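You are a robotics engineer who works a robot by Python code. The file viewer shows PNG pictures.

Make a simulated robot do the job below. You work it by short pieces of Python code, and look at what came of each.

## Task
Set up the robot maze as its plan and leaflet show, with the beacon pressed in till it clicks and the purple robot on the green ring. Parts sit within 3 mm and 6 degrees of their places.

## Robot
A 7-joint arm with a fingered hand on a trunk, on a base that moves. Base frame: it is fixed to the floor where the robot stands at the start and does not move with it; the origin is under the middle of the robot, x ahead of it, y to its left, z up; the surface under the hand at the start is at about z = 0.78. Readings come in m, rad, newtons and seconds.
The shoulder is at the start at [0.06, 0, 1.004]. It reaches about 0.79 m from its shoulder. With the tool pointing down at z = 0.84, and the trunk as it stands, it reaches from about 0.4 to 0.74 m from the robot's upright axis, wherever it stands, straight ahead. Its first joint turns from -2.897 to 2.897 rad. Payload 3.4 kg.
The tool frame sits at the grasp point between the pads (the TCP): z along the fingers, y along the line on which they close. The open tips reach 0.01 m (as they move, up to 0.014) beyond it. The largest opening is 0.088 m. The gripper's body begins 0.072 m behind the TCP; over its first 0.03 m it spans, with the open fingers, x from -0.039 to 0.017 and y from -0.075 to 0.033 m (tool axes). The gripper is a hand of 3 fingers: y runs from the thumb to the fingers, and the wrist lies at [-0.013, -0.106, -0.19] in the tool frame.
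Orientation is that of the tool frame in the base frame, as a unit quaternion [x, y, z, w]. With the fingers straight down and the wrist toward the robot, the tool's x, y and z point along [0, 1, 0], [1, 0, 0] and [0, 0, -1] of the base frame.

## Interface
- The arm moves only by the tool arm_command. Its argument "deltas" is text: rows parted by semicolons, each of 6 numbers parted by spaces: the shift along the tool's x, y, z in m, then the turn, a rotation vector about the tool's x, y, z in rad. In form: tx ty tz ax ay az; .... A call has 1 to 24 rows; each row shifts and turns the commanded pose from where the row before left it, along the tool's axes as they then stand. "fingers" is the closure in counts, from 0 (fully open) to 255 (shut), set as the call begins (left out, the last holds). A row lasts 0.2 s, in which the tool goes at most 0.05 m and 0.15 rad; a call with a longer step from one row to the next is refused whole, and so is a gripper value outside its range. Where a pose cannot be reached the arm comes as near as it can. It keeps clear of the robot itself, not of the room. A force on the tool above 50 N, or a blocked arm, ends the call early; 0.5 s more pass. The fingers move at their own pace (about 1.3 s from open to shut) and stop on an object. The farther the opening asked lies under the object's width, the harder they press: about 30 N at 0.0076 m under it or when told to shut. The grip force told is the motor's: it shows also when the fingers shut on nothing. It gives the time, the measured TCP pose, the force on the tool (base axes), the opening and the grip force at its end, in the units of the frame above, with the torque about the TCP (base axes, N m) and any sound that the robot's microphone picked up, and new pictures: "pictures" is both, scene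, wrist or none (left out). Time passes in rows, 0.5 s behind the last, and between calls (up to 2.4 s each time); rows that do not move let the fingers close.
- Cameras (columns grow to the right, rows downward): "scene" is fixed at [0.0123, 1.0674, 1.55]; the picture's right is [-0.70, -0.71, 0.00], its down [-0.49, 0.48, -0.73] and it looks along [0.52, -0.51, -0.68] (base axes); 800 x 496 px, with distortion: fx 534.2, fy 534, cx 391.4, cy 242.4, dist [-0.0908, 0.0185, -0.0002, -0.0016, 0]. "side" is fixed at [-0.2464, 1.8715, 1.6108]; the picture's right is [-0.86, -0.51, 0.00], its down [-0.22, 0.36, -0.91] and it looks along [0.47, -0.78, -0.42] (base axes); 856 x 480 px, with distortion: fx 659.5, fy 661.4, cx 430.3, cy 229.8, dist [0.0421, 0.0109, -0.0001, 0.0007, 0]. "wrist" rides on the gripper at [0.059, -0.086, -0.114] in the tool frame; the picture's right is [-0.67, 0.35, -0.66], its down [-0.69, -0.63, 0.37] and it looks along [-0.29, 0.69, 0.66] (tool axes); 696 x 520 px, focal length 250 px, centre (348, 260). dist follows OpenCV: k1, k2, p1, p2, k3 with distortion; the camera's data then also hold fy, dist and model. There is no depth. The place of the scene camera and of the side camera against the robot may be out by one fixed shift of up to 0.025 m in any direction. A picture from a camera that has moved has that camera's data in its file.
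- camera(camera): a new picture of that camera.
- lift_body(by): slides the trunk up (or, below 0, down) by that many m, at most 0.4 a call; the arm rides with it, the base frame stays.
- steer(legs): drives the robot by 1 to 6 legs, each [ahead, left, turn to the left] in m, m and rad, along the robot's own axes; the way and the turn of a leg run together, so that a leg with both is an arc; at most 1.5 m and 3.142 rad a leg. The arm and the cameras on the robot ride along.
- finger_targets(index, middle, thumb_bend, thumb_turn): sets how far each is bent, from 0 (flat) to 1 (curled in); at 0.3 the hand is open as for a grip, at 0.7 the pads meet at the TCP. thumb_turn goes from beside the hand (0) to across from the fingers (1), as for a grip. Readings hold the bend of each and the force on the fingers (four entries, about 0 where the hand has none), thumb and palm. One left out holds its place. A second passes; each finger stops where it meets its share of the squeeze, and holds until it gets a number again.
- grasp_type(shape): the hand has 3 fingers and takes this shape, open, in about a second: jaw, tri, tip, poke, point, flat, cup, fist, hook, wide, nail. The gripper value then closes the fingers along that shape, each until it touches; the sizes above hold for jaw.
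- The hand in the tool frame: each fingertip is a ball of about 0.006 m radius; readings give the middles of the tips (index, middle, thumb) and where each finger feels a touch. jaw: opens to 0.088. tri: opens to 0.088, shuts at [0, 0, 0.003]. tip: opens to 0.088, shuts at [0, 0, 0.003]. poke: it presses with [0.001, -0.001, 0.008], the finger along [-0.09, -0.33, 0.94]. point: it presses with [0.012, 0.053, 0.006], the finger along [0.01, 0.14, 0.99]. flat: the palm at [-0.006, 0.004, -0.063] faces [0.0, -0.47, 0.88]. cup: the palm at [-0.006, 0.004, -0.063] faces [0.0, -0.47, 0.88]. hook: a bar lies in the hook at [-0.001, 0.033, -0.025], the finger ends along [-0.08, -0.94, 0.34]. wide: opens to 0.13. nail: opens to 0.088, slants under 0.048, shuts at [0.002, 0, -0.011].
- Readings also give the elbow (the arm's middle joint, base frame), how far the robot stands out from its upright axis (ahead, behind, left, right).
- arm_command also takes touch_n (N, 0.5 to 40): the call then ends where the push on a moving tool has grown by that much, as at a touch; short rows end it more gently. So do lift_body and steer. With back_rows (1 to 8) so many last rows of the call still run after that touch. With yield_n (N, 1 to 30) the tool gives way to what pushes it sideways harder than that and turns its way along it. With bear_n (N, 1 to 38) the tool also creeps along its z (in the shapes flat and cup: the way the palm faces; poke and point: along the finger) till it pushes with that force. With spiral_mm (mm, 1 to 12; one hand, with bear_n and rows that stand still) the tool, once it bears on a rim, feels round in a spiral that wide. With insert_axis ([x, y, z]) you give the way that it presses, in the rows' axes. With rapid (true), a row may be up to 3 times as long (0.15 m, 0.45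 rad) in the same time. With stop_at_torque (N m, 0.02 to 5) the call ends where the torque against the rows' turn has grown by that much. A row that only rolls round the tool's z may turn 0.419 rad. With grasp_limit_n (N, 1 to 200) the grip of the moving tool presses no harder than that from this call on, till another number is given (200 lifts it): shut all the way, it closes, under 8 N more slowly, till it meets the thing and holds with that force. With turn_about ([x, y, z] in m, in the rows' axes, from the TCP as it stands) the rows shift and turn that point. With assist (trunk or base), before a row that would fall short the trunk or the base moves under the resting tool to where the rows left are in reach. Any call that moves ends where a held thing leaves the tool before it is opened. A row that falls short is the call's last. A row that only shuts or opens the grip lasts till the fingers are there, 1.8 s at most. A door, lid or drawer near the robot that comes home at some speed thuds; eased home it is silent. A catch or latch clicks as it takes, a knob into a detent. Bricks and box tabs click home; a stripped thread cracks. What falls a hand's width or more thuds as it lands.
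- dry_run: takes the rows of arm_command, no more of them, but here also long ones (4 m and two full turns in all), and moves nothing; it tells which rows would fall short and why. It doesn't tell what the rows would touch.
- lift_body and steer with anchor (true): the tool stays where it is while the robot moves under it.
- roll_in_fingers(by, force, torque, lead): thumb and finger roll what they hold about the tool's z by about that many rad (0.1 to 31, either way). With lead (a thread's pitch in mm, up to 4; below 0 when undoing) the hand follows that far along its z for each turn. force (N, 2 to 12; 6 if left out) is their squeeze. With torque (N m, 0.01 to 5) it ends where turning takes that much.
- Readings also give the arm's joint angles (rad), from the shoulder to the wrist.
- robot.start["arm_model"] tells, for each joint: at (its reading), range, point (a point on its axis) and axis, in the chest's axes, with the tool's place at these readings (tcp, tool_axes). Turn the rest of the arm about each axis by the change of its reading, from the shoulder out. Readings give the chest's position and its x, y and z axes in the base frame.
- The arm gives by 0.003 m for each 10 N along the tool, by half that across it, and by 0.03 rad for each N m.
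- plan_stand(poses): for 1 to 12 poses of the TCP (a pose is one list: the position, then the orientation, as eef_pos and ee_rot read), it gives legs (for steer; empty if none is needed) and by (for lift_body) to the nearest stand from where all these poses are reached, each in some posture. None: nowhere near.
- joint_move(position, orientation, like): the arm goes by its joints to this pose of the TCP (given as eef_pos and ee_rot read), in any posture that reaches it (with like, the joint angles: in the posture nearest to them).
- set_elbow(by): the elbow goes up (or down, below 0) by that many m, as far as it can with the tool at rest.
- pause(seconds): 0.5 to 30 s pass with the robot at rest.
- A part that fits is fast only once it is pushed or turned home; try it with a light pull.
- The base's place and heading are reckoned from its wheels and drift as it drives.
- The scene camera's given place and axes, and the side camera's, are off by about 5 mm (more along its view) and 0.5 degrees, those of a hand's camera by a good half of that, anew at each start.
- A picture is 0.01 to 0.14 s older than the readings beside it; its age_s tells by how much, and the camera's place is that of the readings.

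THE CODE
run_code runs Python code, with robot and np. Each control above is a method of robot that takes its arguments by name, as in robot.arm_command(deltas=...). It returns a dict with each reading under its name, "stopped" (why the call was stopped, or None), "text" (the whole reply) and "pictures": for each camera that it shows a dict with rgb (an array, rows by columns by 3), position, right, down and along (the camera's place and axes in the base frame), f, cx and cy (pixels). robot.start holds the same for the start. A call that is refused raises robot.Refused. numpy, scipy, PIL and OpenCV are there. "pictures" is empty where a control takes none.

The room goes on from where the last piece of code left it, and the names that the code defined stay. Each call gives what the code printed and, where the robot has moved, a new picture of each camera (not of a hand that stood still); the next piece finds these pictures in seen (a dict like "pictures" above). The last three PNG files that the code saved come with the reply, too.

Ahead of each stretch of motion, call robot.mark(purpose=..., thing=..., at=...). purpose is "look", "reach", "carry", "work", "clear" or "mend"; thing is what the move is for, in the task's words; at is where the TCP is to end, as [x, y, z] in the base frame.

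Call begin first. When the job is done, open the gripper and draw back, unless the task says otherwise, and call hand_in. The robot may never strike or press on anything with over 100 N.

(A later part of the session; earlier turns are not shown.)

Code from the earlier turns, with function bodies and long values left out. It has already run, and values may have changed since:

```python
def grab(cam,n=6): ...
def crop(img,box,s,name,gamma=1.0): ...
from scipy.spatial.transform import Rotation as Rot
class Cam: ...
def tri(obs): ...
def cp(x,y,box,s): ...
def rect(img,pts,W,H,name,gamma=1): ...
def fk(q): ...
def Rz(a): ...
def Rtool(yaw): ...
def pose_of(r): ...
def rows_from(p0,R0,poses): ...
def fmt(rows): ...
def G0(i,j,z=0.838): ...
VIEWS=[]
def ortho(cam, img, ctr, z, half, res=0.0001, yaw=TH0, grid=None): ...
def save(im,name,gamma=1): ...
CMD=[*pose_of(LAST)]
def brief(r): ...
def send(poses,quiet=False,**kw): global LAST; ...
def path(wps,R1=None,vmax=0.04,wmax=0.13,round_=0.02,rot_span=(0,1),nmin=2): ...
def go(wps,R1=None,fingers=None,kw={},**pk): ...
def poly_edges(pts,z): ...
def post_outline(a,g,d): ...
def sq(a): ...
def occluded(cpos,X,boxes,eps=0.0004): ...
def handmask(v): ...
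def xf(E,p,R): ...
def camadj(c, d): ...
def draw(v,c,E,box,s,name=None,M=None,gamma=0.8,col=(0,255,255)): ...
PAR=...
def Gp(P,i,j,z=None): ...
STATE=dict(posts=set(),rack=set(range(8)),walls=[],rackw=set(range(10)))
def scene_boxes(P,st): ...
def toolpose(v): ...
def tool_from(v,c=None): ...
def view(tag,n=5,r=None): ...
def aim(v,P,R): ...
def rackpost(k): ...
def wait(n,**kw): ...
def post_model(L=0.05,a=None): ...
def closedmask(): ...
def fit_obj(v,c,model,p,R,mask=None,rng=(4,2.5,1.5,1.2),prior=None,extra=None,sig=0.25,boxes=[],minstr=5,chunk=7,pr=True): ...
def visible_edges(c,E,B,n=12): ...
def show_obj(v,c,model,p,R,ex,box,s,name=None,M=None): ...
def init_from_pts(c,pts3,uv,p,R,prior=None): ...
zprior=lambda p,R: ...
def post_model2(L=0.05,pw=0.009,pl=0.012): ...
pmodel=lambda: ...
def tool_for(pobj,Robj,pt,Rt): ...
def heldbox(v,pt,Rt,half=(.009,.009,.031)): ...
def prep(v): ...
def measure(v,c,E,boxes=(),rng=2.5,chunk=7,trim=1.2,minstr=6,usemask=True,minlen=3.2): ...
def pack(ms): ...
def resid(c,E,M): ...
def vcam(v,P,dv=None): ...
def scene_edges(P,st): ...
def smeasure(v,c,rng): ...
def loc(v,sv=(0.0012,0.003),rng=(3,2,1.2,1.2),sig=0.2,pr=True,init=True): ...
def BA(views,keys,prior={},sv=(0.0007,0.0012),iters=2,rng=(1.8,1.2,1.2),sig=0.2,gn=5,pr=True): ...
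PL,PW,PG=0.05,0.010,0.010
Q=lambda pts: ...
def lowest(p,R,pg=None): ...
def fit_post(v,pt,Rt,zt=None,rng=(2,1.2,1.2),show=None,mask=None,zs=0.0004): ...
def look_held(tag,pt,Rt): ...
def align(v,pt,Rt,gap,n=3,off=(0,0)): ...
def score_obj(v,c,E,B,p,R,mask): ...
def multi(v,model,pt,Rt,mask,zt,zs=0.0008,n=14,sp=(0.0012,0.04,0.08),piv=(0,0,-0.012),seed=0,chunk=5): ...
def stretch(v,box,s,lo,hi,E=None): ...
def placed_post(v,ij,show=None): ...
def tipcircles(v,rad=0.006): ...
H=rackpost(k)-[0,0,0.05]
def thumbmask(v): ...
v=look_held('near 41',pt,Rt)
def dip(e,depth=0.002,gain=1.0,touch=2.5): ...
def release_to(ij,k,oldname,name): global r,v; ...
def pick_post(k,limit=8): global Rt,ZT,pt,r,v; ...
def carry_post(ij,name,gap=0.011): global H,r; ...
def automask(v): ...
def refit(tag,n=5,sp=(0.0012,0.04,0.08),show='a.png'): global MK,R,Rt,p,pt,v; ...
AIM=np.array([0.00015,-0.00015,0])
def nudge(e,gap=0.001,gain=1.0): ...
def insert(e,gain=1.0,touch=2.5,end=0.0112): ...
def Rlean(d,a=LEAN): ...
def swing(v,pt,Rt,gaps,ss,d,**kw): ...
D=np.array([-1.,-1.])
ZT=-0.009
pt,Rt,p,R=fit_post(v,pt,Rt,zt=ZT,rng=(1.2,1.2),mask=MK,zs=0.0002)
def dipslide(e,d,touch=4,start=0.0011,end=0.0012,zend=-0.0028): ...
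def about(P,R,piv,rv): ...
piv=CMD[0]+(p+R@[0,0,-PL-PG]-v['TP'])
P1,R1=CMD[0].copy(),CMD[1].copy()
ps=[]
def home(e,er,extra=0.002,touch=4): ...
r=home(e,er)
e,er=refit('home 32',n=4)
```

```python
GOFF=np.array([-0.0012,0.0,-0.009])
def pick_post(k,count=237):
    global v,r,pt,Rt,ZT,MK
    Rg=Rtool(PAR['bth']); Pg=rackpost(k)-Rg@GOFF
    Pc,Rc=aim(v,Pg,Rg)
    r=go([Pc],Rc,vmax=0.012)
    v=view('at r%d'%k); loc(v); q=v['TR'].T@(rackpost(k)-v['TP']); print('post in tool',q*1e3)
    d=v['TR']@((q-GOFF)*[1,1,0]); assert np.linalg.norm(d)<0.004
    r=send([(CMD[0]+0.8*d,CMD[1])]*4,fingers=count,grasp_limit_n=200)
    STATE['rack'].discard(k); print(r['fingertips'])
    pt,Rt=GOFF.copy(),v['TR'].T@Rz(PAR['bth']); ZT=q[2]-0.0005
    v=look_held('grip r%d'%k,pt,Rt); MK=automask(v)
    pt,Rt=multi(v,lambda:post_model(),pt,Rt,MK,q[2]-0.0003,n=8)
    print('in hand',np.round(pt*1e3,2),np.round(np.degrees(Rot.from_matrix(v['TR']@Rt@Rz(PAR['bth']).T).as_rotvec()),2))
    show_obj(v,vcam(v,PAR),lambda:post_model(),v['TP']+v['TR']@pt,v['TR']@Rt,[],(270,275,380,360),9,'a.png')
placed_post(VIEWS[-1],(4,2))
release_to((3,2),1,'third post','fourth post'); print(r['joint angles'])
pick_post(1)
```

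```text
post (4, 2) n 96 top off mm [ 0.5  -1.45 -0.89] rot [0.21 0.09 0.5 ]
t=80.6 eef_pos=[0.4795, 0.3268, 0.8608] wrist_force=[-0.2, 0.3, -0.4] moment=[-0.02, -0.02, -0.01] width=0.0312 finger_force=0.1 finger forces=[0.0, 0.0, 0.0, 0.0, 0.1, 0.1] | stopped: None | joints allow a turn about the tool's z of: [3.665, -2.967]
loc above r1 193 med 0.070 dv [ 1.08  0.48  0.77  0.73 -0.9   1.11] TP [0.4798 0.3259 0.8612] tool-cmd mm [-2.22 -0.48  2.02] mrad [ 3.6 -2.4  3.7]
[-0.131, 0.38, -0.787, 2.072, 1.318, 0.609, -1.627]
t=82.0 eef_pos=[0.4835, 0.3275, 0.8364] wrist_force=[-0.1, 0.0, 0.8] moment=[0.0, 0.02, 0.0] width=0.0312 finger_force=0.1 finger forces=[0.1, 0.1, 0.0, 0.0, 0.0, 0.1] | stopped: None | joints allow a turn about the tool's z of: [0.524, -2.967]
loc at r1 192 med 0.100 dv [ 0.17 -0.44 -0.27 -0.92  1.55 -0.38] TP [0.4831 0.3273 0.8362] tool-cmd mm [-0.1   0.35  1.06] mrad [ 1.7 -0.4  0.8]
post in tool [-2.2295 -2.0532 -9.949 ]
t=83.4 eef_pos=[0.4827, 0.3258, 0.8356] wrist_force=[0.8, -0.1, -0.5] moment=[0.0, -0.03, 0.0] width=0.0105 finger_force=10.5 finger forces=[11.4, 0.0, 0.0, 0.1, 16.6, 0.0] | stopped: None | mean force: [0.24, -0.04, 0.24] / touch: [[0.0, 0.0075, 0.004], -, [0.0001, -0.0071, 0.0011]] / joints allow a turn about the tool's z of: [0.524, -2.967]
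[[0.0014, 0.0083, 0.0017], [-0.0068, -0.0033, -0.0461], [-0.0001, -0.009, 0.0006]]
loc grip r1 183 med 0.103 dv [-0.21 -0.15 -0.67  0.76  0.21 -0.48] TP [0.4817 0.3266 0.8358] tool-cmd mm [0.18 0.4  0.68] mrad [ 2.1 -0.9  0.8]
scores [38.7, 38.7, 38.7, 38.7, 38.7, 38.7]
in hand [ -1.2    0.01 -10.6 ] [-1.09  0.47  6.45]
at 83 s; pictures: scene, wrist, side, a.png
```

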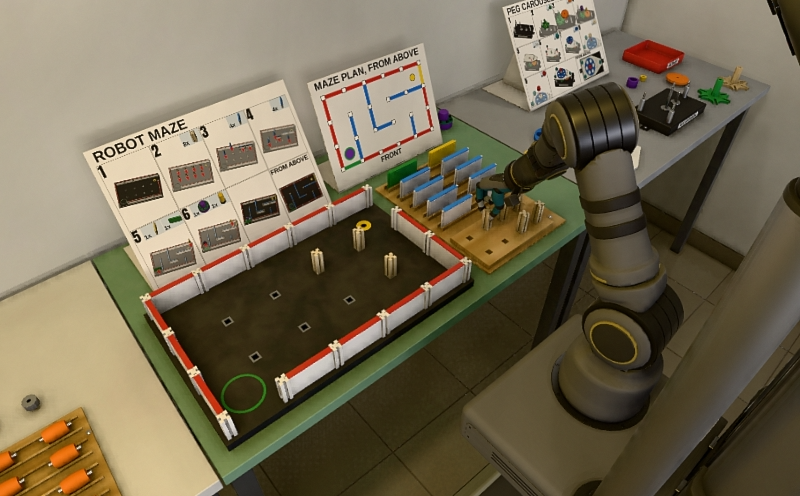

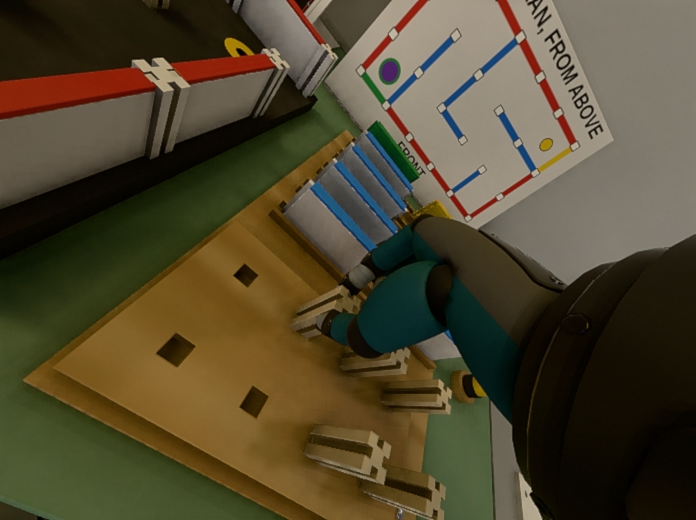

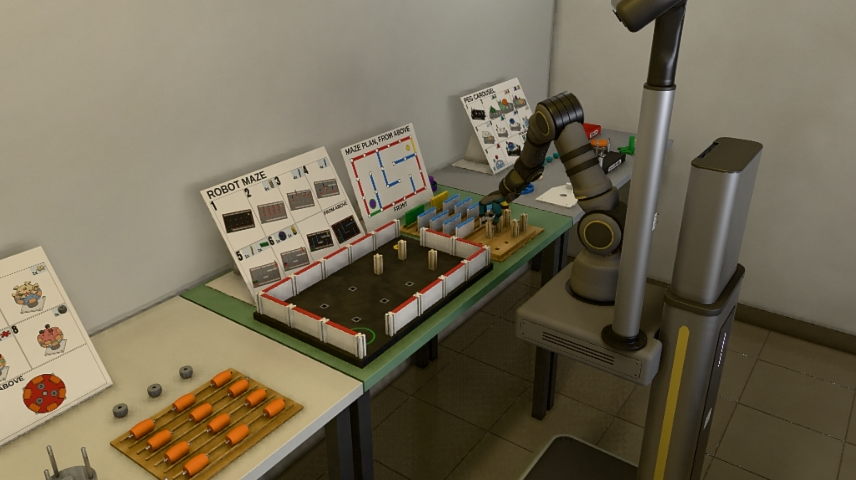

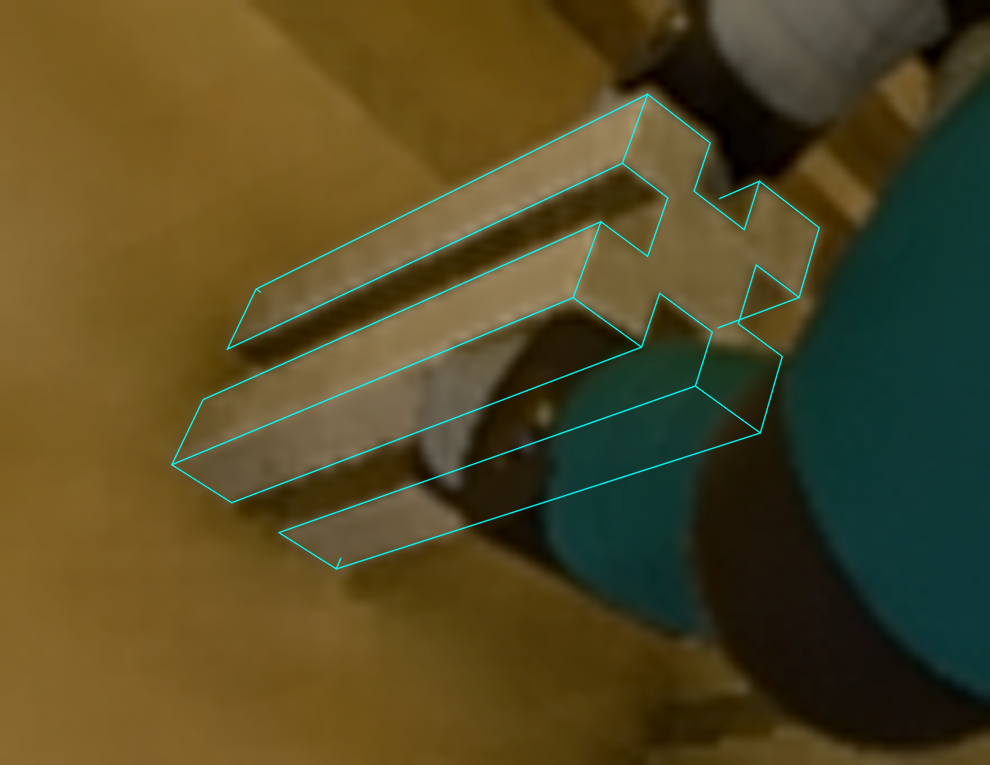

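```python
ZT=-0.0106
carry_post((3,1),'fourth post',gap=0.009)
e,er=refit('hover 31',n=24,sp=(0.002,0.06,0.14))
```

```text
t=87.7 eef_pos=[0.535, 0.6689, 0.8577] wrist_force=[-0.6, -0.3, -1.0] moment=[-0.05, -0.02, -0.02] width=0.0065 finger_force=1.3 finger forces=[9.3, 0.1, 0.1, 0.0, 13.7, 0.1] | stopped: None | touch: [[-0.0003, 0.0074, 0.0029], -, [-0.0025, -0.0081, 0.0013]] / joints allow a turn about the tool's z of: [2.793, -0.175]
[[0.0015, 0.0072, 0.0034], [-0.0071, -0.0031, -0.045], [-0.0013, -0.0074, 0.0025]] [-0.99, 0.347, -0.59, 2.068, -0.433, 0.209, 0.874]
loc hover 31 229 med 0.048 dv [-1.2  -0.67  0.42 -0.93  2.26 -1.48] TP [0.5351 0.6689 0.8575] tool-cmd mm [-0.27  0.98  2.67] mrad [ 2.  -5.   4.3]
scores [45.8, 44.9, 44.9, 44.8, 44.8, 44.8]
fit n 63 med 0.053 sd [0.44 0.31 0.54 2.79 4.44 5.95] extra []
in tool mm [-1.51  1.08 -9.41] rot vs board deg [-3.16  3.79  9.94] tip-hole mm [-1.9  -3.26 10.71]
fit n 63 med 0.063 sd [0.28 0.19 0.33 2.41 3.43 5.92] extra []
in tool mm [ -1.1    0.39 -10.23] rot vs board deg [-3.34  3.5   9.88] tip-hole mm [-2.24 -2.97 11.52]
at 88 s; pictures: scene, wrist, side, a.png
```

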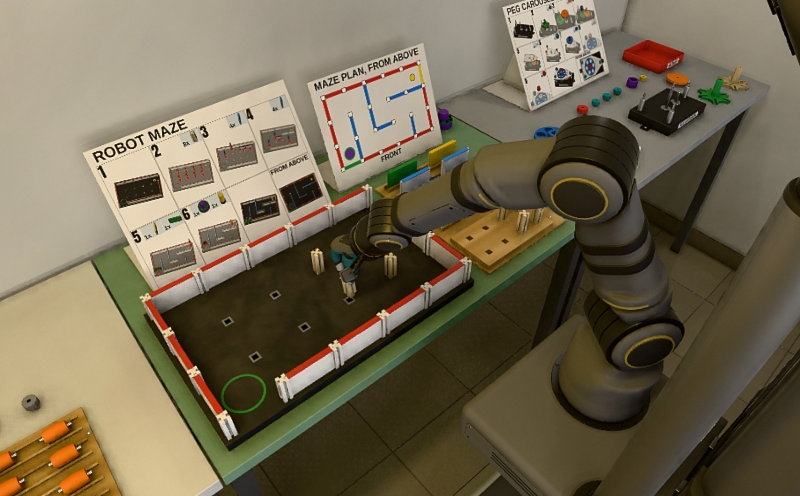

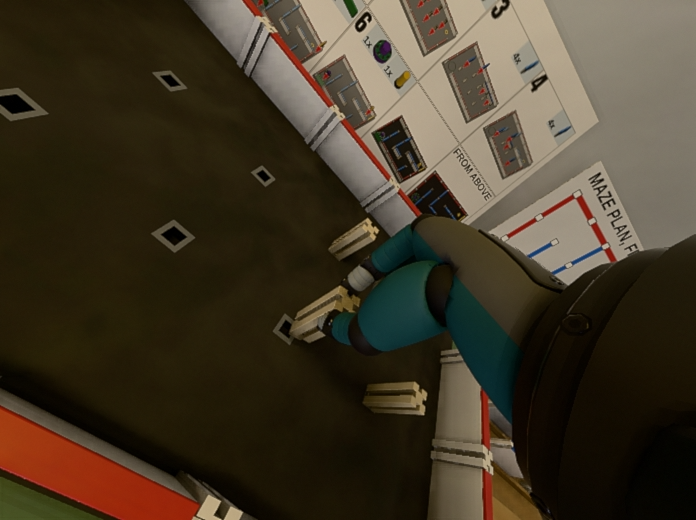

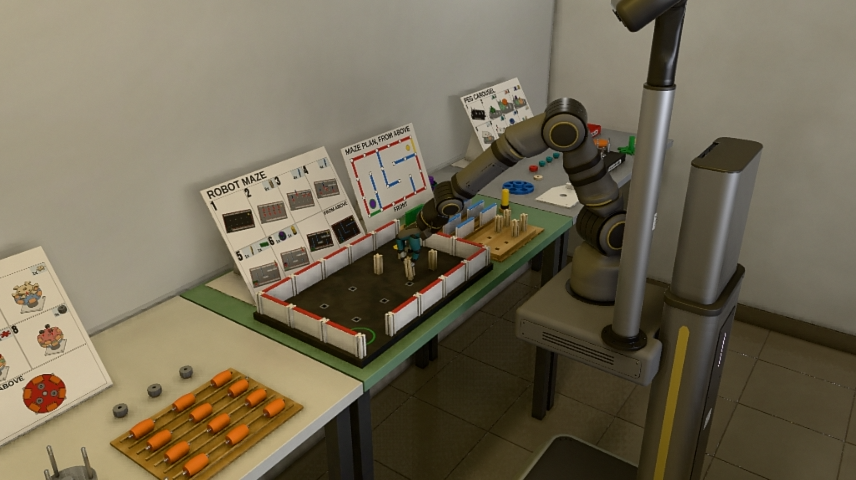

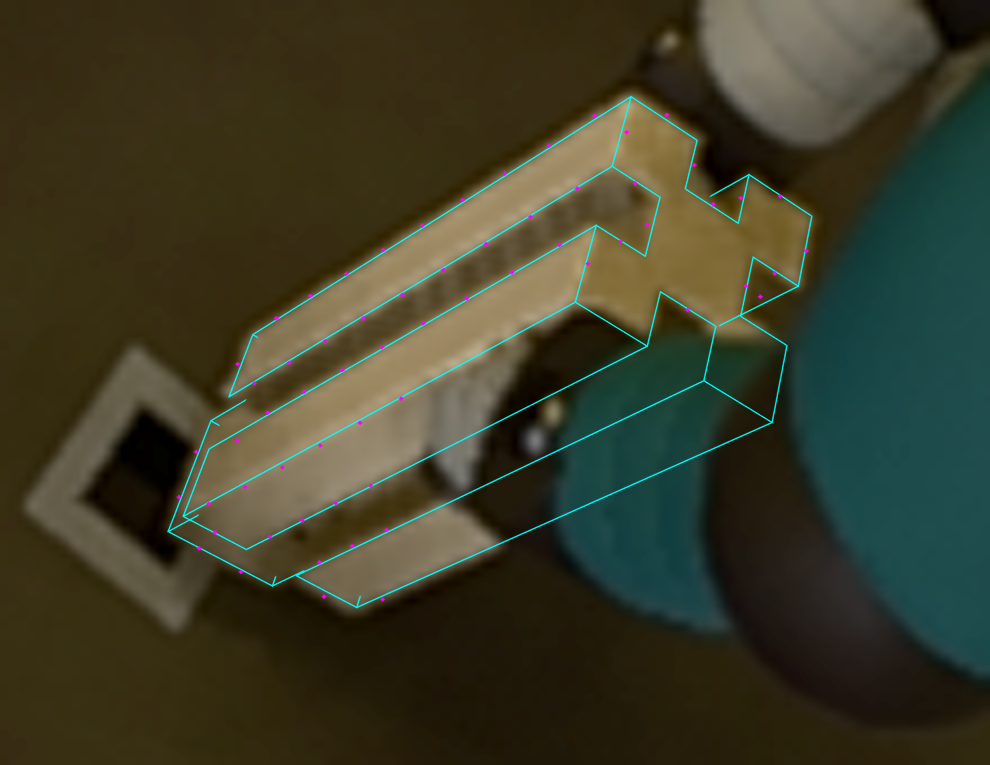

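```python
ZT=-0.0104
D=np.array([1.,1.])
r=swing(v,pt,Rt,[.010,.008,.006,.004,.002],[.15,.5,.85,1,1],D); print(r['fingertips'],r['joint angles'])
e,er=refit('lean 31',n=4)
```

```text
t=89.3 eef_pos=[0.536, 0.6695, 0.8472] wrist_force=[1.1, -0.3, 0.4] moment=[-0.02, 0.0, -0.01] width=0.0031 finger_force=1.2 finger forces=[8.6, 0.1, 0.1, 0.1, 13.2, 0.1] | stopped: None | touch: [[-0.0003, 0.0065, 0.0027], -, [-0.0024, -0.0088, 0.0019]] / joints allow a turn about the tool's z of: [2.618, -0.349]
[[0.0015, 0.0072, 0.0034], [-0.0074, -0.0025, -0.0412], [-0.0007, -0.0089, 0.0033]] [-1.147, 0.45, -0.726, 2.026, -0.421, 0.281, 1.094]
loc lean 31 183 med 0.043 dv [ 0.98 -0.25 -0.06  0.63  0.57 -0.44] TP [0.5373 0.6701 0.8473] tool-cmd mm [0.05 0.91 2.02] mrad [ 1.4  0.2 -0.2]
scores [41.9, 41.9, 36.7, 10.7]
fit n 62 med 0.074 sd [0.43 0.43 0.59 3.79 4.48 6.1 ] extra []
in tool mm [-1.1  -0.52 -9.35] rot vs board deg [-3.69  1.5  -0.56] tip-hole mm [ 0.7 -1.6  0.4]
fit n 63 med 0.074 sd [0.25 0.25 0.33 2.87 3.27 5.94] extra []
in tool mm [ -0.69  -1.22 -10.14] rot vs board deg [-3.91  1.23 -0.69] tip-hole mm [ 0.41 -1.26  1.2 ]
at 89 s; pictures: scene, wrist, side, a.png
```

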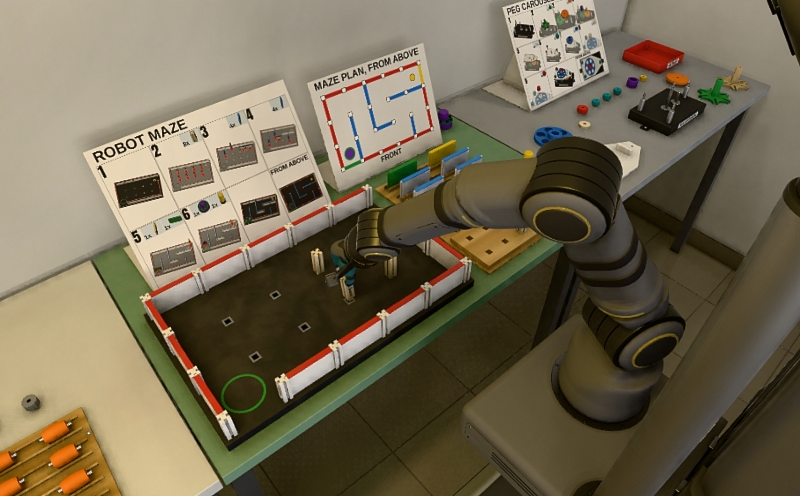

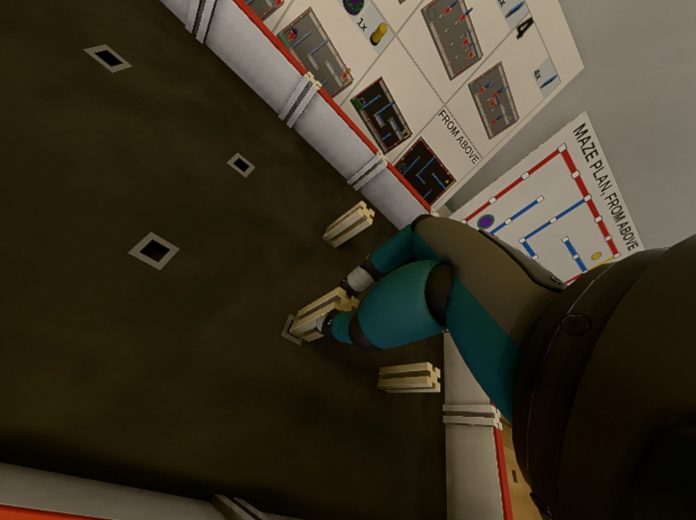

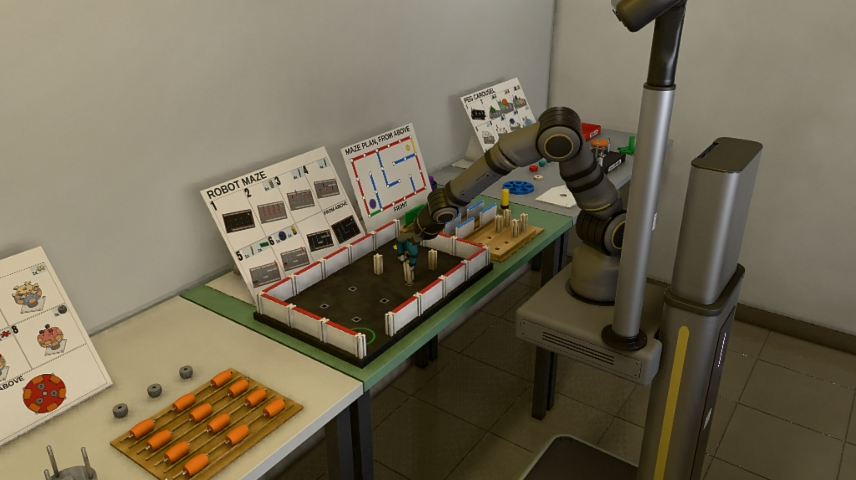

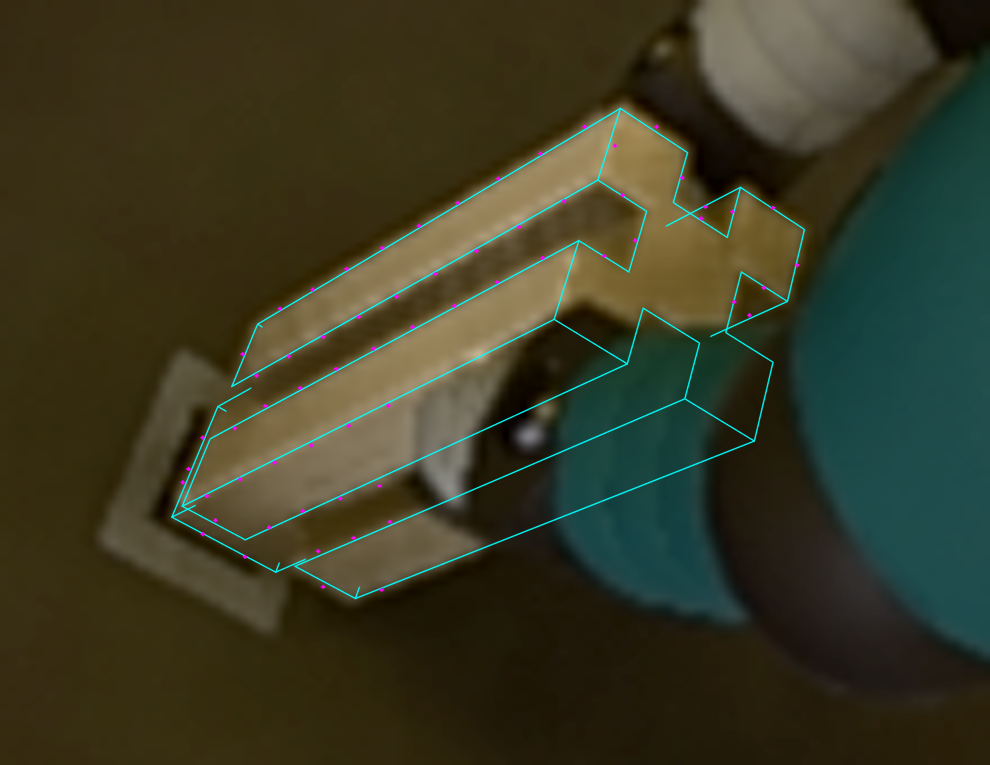

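```python
def dipslide(e,d,touch=4,start=(0.0009,0.0009),end=(0.0013,0.0013),zend=-0.003,er=None):
    Rb=Rz(PAR['bth']); B=CMD[0]-e+AIM; R1=CMD[1].copy()
    S_=-Rb@np.r_[np.array(d)*start,0]; E_=Rb@np.r_[np.array(d)*end,0]; lat=np.linalg.norm((S_+AIM-e)[:2])
    pts=[]
    if lat>0.0015: pts.append(np.r_[((e-AIM)[:2]+S_[:2])/2,max(e[2],0.0014)])
    pts+=[S_+[0,0,0.0012],S_+[0,0,0.0002],S_+[0,0,-0.0006]]
    pts+=[S_+(E_-S_)*s+[0,0,z] for s,z in ((.25,-0.0008),(.5,-0.001),(.75,-0.0013),(1,-0.0017),(1,zend),(1,zend),(1,zend))]
    return send([(B+q,R1) for q in pts],touch_n=touch)
r=dipslide(e,D,start=(0.0006,0.001)); print(r['fingertips'])
e,er=refit('slide 31',n=6)
```

```text
t=91.4 eef_pos=[0.5368, 0.6732, 0.8471] wrist_force=[0.7, 0.0, 1.8] moment=[-0.03, 0.01, -0.02] width=0.0059 finger_force=0.4 finger forces=[8.1, 0.0, 0.0, 0.0, 13.3, 0.0] | stopped: stopped in row 8: the force on the tool changed by as much as was asked; the commanded pose now lies on the row's line, as far along as the tool got | touch: [[0.0007, 0.0057, 0.0018], -, [-0.0021, -0.0071, 0.0019]] / joints allow a turn about the tool's z of: [2.618, -0.349] / stopped in row 8: the force on the tool changed by as much as was asked; the commanded pose now lies on the row's line, as far along as the tool got
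[[0.0015, 0.0072, 0.0034], [-0.0074, -0.0025, -0.0412], [-0.0011, -0.0094, 0.0017]]
loc slide 31 183 med 0.042 dv [-0.76 -0.39 -0.23  1.05 -1.27 -1.87] TP [0.5373 0.6716 0.8462] tool-cmd mm [-1.15  0.18  5.1 ] mrad [0.7 0.2 0.1]
scores [41.6, 41.5, 41.5, 41.5, 41.5, 41.5]
fit n 64 med 0.073 sd [0.37 0.38 0.54 4.23 4.94 5.94] extra []
in tool mm [-1.08  0.36 -9.76] rot vs board deg [-3.85  4.21 -0.06] tip-hole mm [-1.31 -0.4  -0.15]
fit n 63 med 0.064 sd [0.23 0.24 0.32 3.6  4.19 6.05] extra []
in tool mm [ -0.85  -0.   -10.19] rot vs board deg [-4.03  4.02 -0.04] tip-hole mm [-1.4  -0.27  0.29]
at 91 s; pictures: scene, wrist, side, a.png
```

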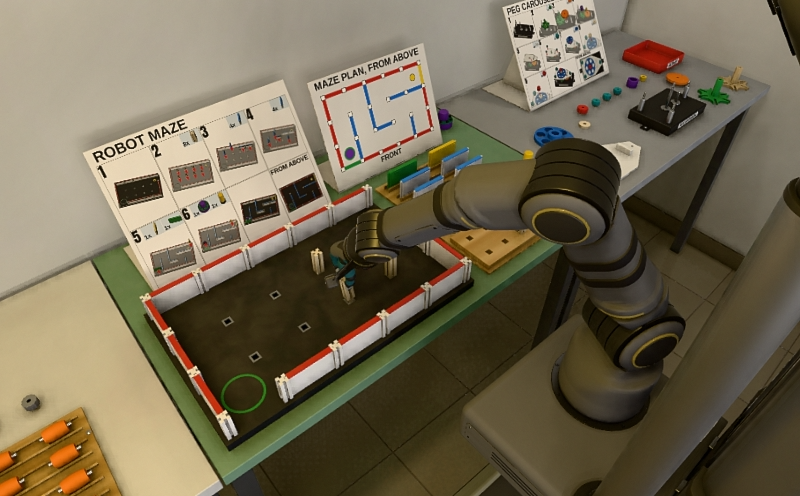

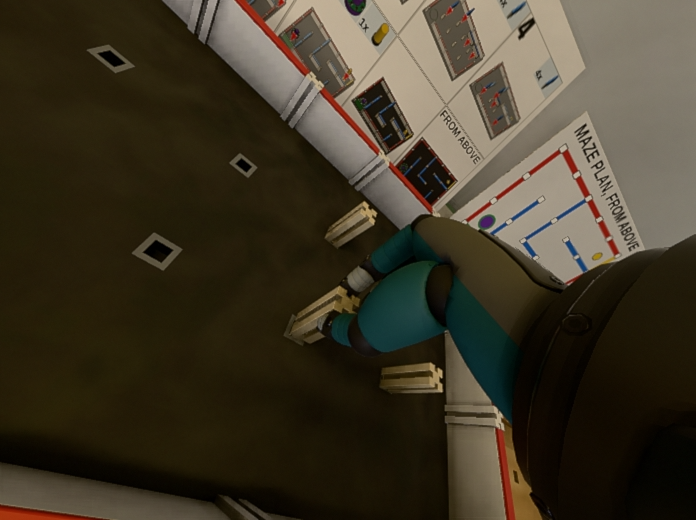

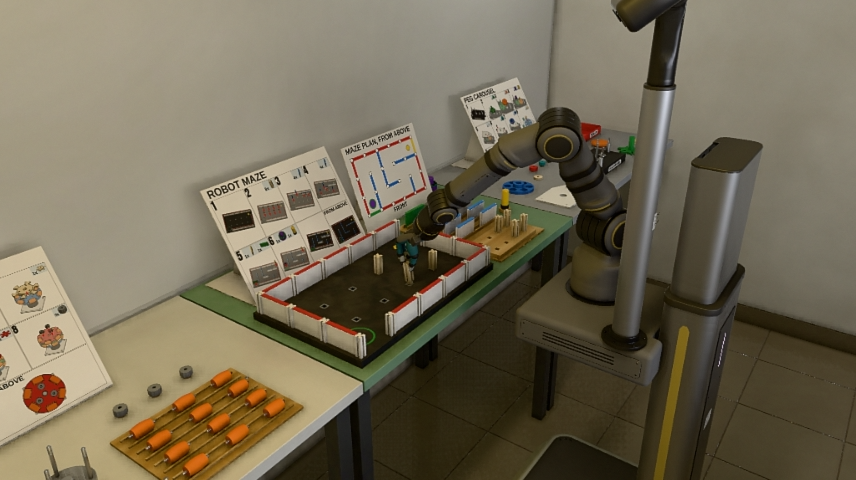

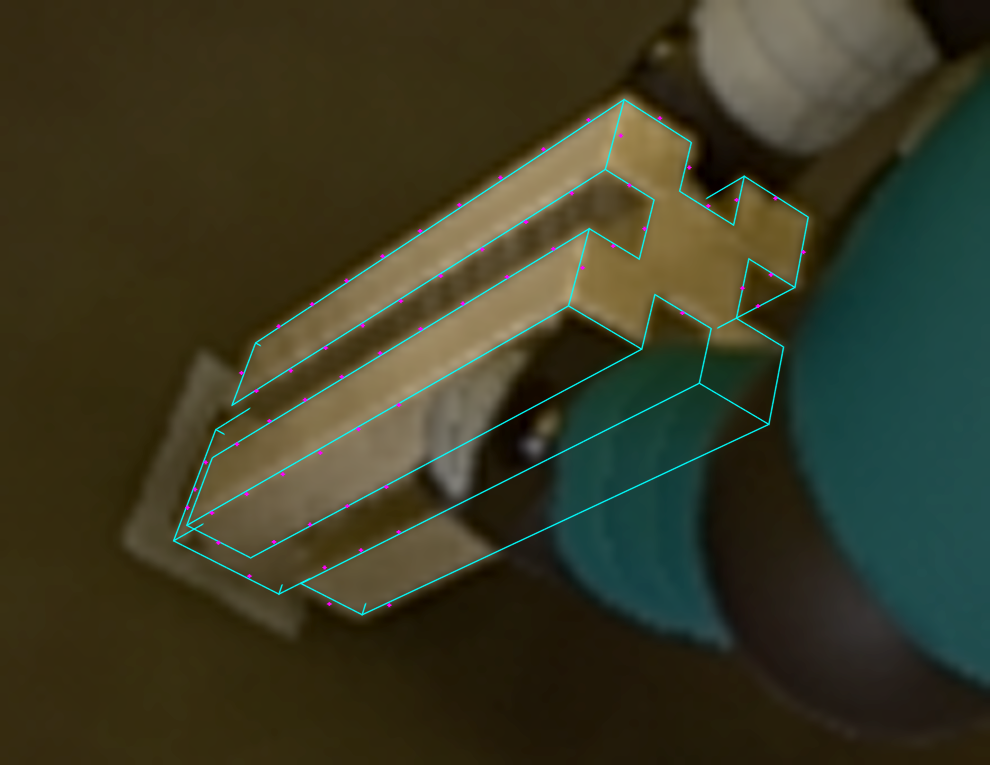

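```python
CMD[0]=CMD[0]+[0,0,0.0018]
P1=CMD[0].copy()
r=send([(P1+np.array(q)*1e-3,CMD[1]) for q in [(0.5,0.1,0.9),(1.4,0.3,1.0),(2.2,0.5,0.8),(2.6,0.6,0.2),(2.8,0.7,-0.6),(2.8,0.7,-1.5),(2.8,0.7,-1.5),(2.8,0.7,-1.5)]],touch_n=4)
e,er=refit('slide 31b',n=6)
```

```text
t=93.5 eef_pos=[0.5404, 0.6728, 0.8473] wrist_force=[-0.9, 0.0, 3.1] moment=[-0.01, 0.03, 0.03] width=0.0044 finger_force=1.0 finger forces=[6.1, 0.1, 0.0, 0.0, 13.5, 0.1] | stopped: None | mean force: [-0.46, 0.02, 3.59] / touch: [[0.0009, 0.0078, 0.0031], -, [-0.0016, -0.0078, 0.0024]] / joints allow a turn about the tool's z of: [2.443, -0.349]
loc slide 31b 176 med 0.045 dv [ 0.03 -0.01 -0.88 -2.04 -0.31  1.5 ] TP [0.5405 0.6731 0.8463] tool-cmd mm [-0.68  0.93  4.95] mrad [ 1.   0.7 -0.1]
scores [43.6, 43.6, 43.6, 37.0, 37.0, 12.5]
fit n 63 med 0.073 sd [0.4  0.4  0.56 3.86 4.33 6.27] extra []
in tool mm [-0.87  1.08 -9.27] rot vs board deg [-4.66  4.93 -0.62] tip-hole mm [ 1.94  0.26 -0.36]
fit n 64 med 0.080 sd [0.24 0.24 0.32 3.05 3.23 6.22] extra []
in tool mm [ -0.48   0.43 -10.04] rot vs board deg [-4.88  4.64 -0.64] tip-hole mm [1.7  0.57 0.4 ]
at 94 s; pictures: scene, wrist, side, a.png
```

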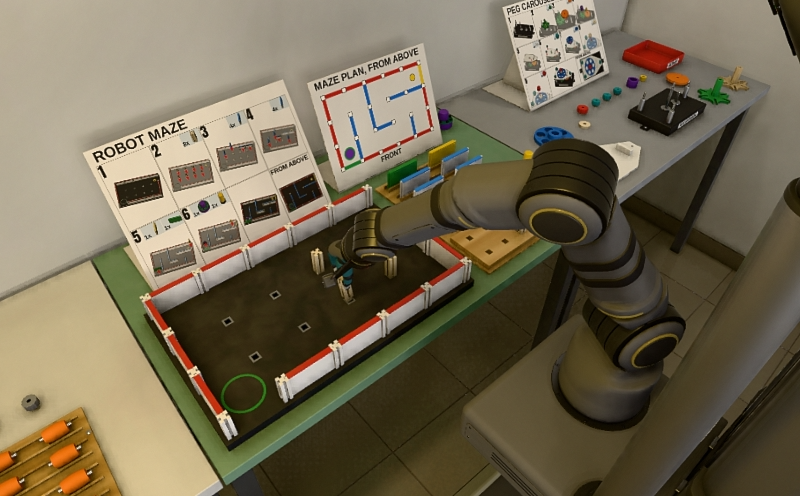

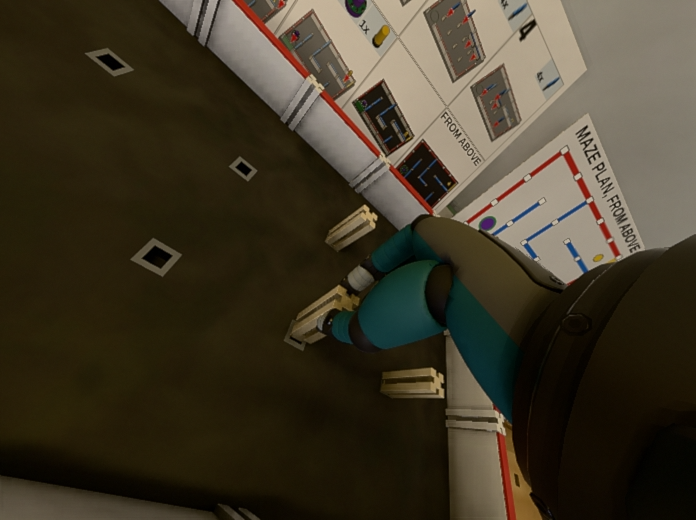

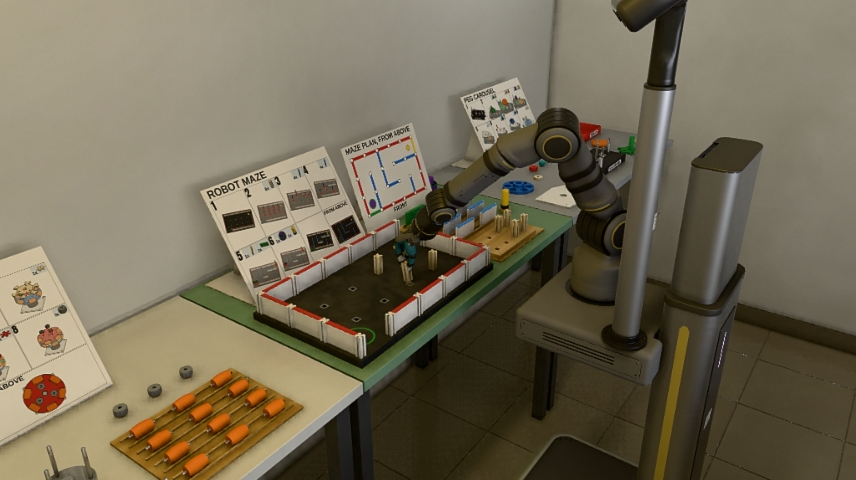

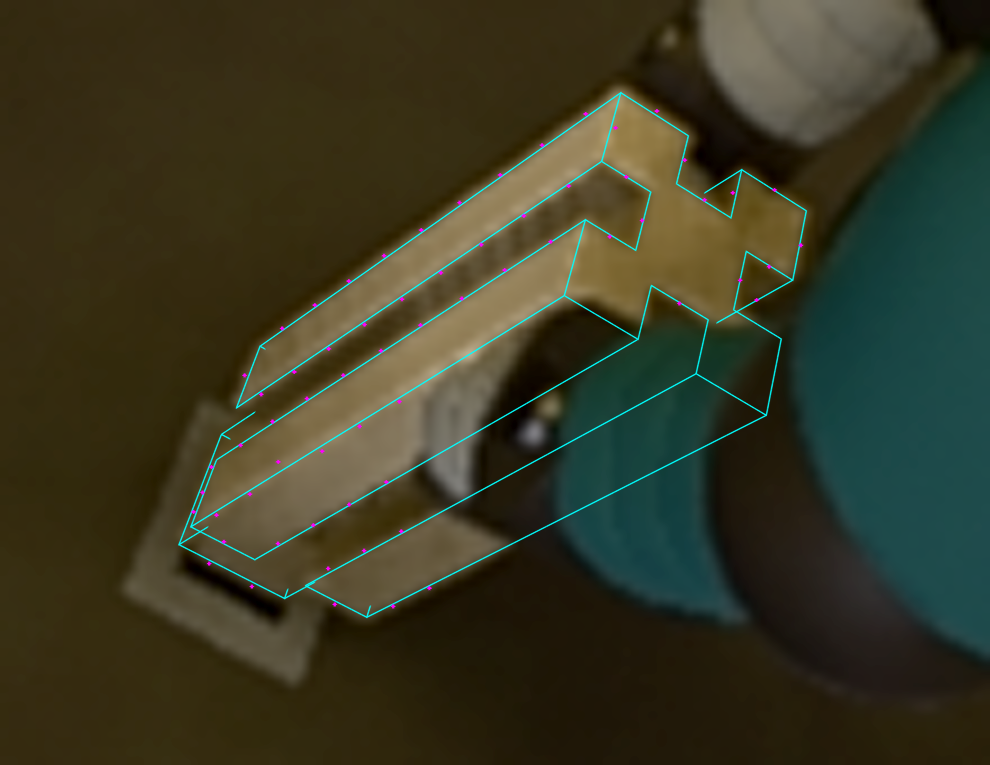

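```python
P1=CMD[0].copy()
r=send([(P1+np.array(q)*1e-3,CMD[1]) for q in [(0,0,1.8),(-1.0,-0.6,2.6),(-2.2,-1.3,2.6),(-2.4,-1.4,2.3)]])
ZT=-0.0105
e,er=refit('lean 31b',n=6)
```

```text
t=94.4 eef_pos=[0.5399, 0.6722, 0.8478] wrist_force=[-0.3, -0.9, -0.4] moment=[0.02, 0.0, -0.01] width=0.0047 finger_force=1.3 finger forces=[6.7, 0.1, 0.0, 0.0, 13.3, 0.0] | stopped: None | touch: [[0.001, 0.0067, 0.0032], -, [-0.0019, -0.0078, 0.0018]] / joints allow a turn about the tool's z of: [2.618, -0.349]
loc lean 31b 174 med 0.039 dv [-0.41 -0.08 -0.38 -0.46 -0.   -0.3 ] TP [0.5396 0.6717 0.8473] tool-cmd mm [0.77 0.92 3.66] mrad [1.3 0.2 0.2]
scores [42.9, 42.9, 42.9, 42.9, 16.8, 11.4]
fit n 63 med 0.066 sd [0.37 0.38 0.53 3.77 3.93 6.07] extra []
in tool mm [-0.89  0.3  -9.39] rot vs board deg [-3.63  2.75 -1.74] tip-hole mm [2.47 0.1  0.53]
fit n 63 med 0.096 sd [0.24 0.24 0.32 3.12 3.04 6.04] extra []
in tool mm [ -0.49  -0.35 -10.15] rot vs board deg [-3.86  2.49 -1.81] tip-hole mm [2.21 0.41 1.3 ]
at 94 s; pictures: scene, wrist, side, a.png
```

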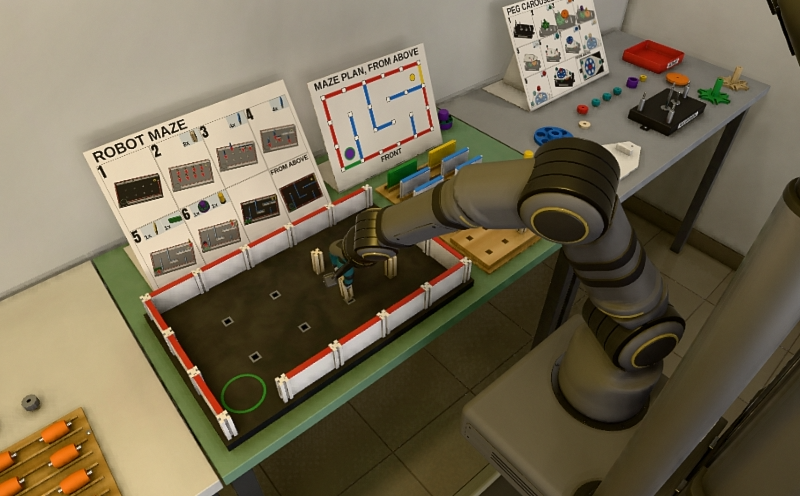

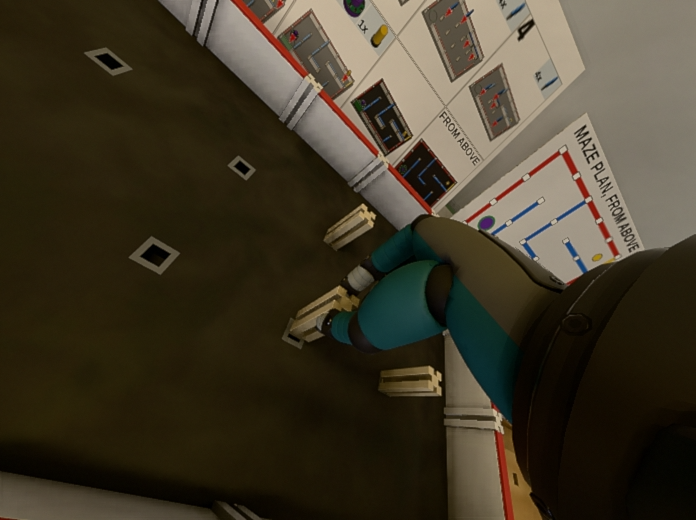

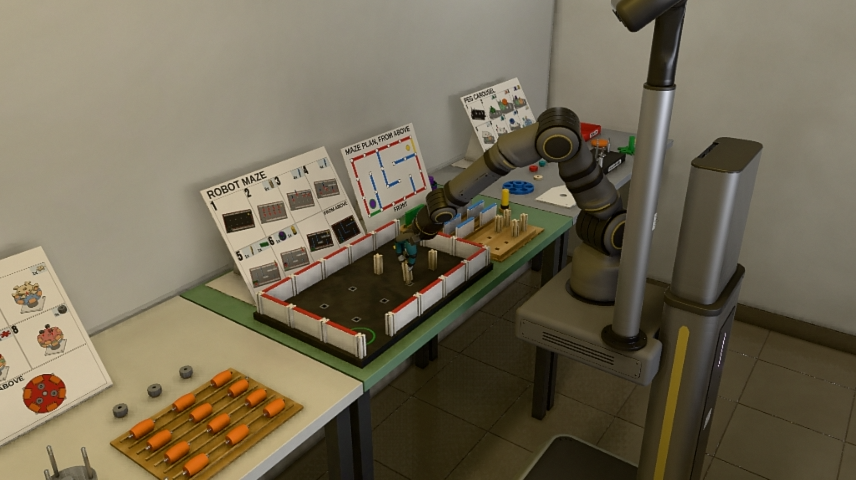

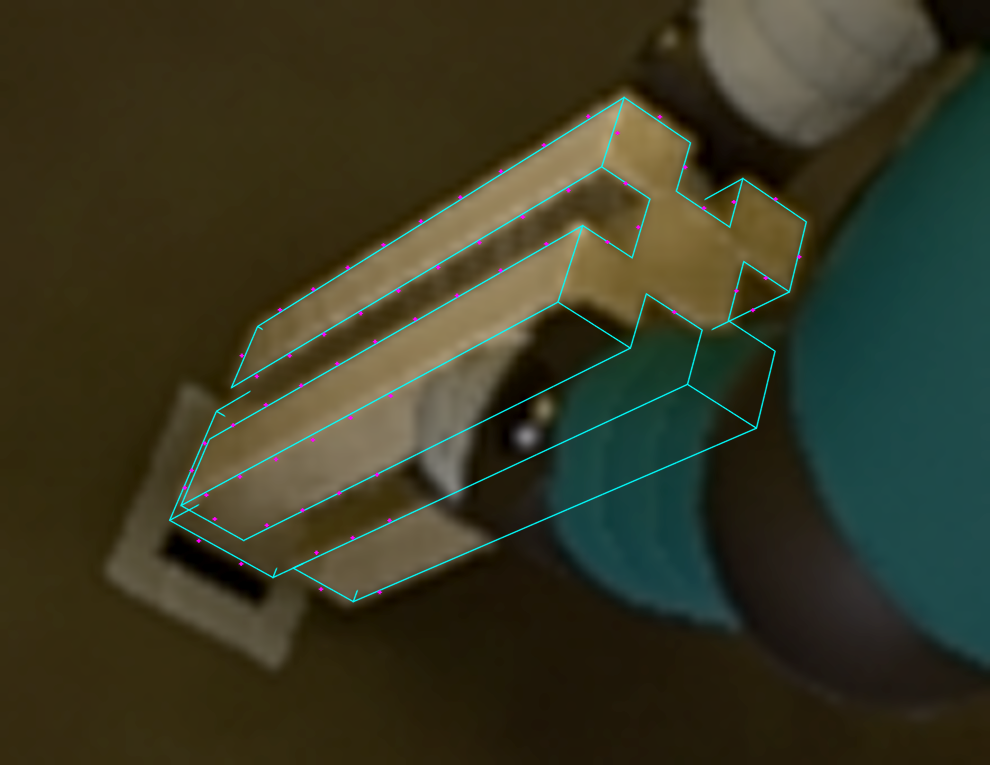

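```python
def dipslide(e,d,touch=6,start=(0.0009,0.0009),end=(0.0032,0.0024)):
    Rb=Rz(PAR['bth']); B=CMD[0]-e+AIM; R1=CMD[1].copy()
    S_=-Rb@np.r_[np.array(d)*start,0]; E_=Rb@np.r_[np.array(d)*end,0]; lat=np.linalg.norm((S_+AIM-e)[:2])
    pts=[]
    if lat>0.0015: pts.append(np.r_[((e-AIM)[:2]+S_[:2])/2,max(e[2],0.0014)])
    pts+=[S_+[0,0,0.0013],S_+[0,0,0.0001],S_+[0,0,-0.0007]]
    pts+=[S_+(E_-S_)*s+[0,0,z] for s,z in ((.25,-0.0009),(.5,-0.0011),(.75,-0.0014),(1,-0.0018),(1,-0.0026),(1,-0.0026),(1,-0.0026))]
    return send([(B+q,R1) for q in pts],touch_n=touch)
r=dipslide(e,D)
e,er=refit('slide 31c',n=8)
```

```text
t=96.8 eef_pos=[0.5414, 0.6728, 0.8448] wrist_force=[-1.3, 0.2, -0.2] moment=[0.02, 0.03, 0.0] width=0.0047 finger_force=0.9 finger forces=[5.1, 0.0, 0.0, 0.0, 13.3, 0.0] | stopped: None | mean force: [-0.88, -0.01, 0.11] / touch: [[0.0013, 0.007, 0.0028], -, [-0.0007, -0.0089, 0.0016]] / joints allow a turn about the tool's z of: [2.443, -0.349]
loc slide 31c 177 med 0.053 dv [-1.35 -0.67 -1.55 -0.12  0.17 -0.04] TP [0.5407 0.6722 0.8435] tool-cmd mm [ 0.58 -0.13  3.71] mrad [ 0.6  1.5 -0. ]
scores [42.7, 42.7, 42.7, 42.7, 42.7, 42.7]
fit n 66 med 0.072 sd [0.37 0.37 0.53 3.74 4.75 5.79] extra []
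in tool mm [-0.41  0.83 -8.89] rot vs board deg [-5.39  6.47 -1.98] tip-hole mm [ 0.35 -0.8  -3.36]
fit n 65 med 0.088 sd [0.25 0.24 0.33 3.19 3.87 5.87] extra []
in tool mm [  0.15  -0.11 -10.02] rot vs board deg [-5.72  6.01 -2.06] tip-hole mm [ 0.05 -0.36 -2.25]
at 97 s; pictures: scene, wrist, side, a.png
```

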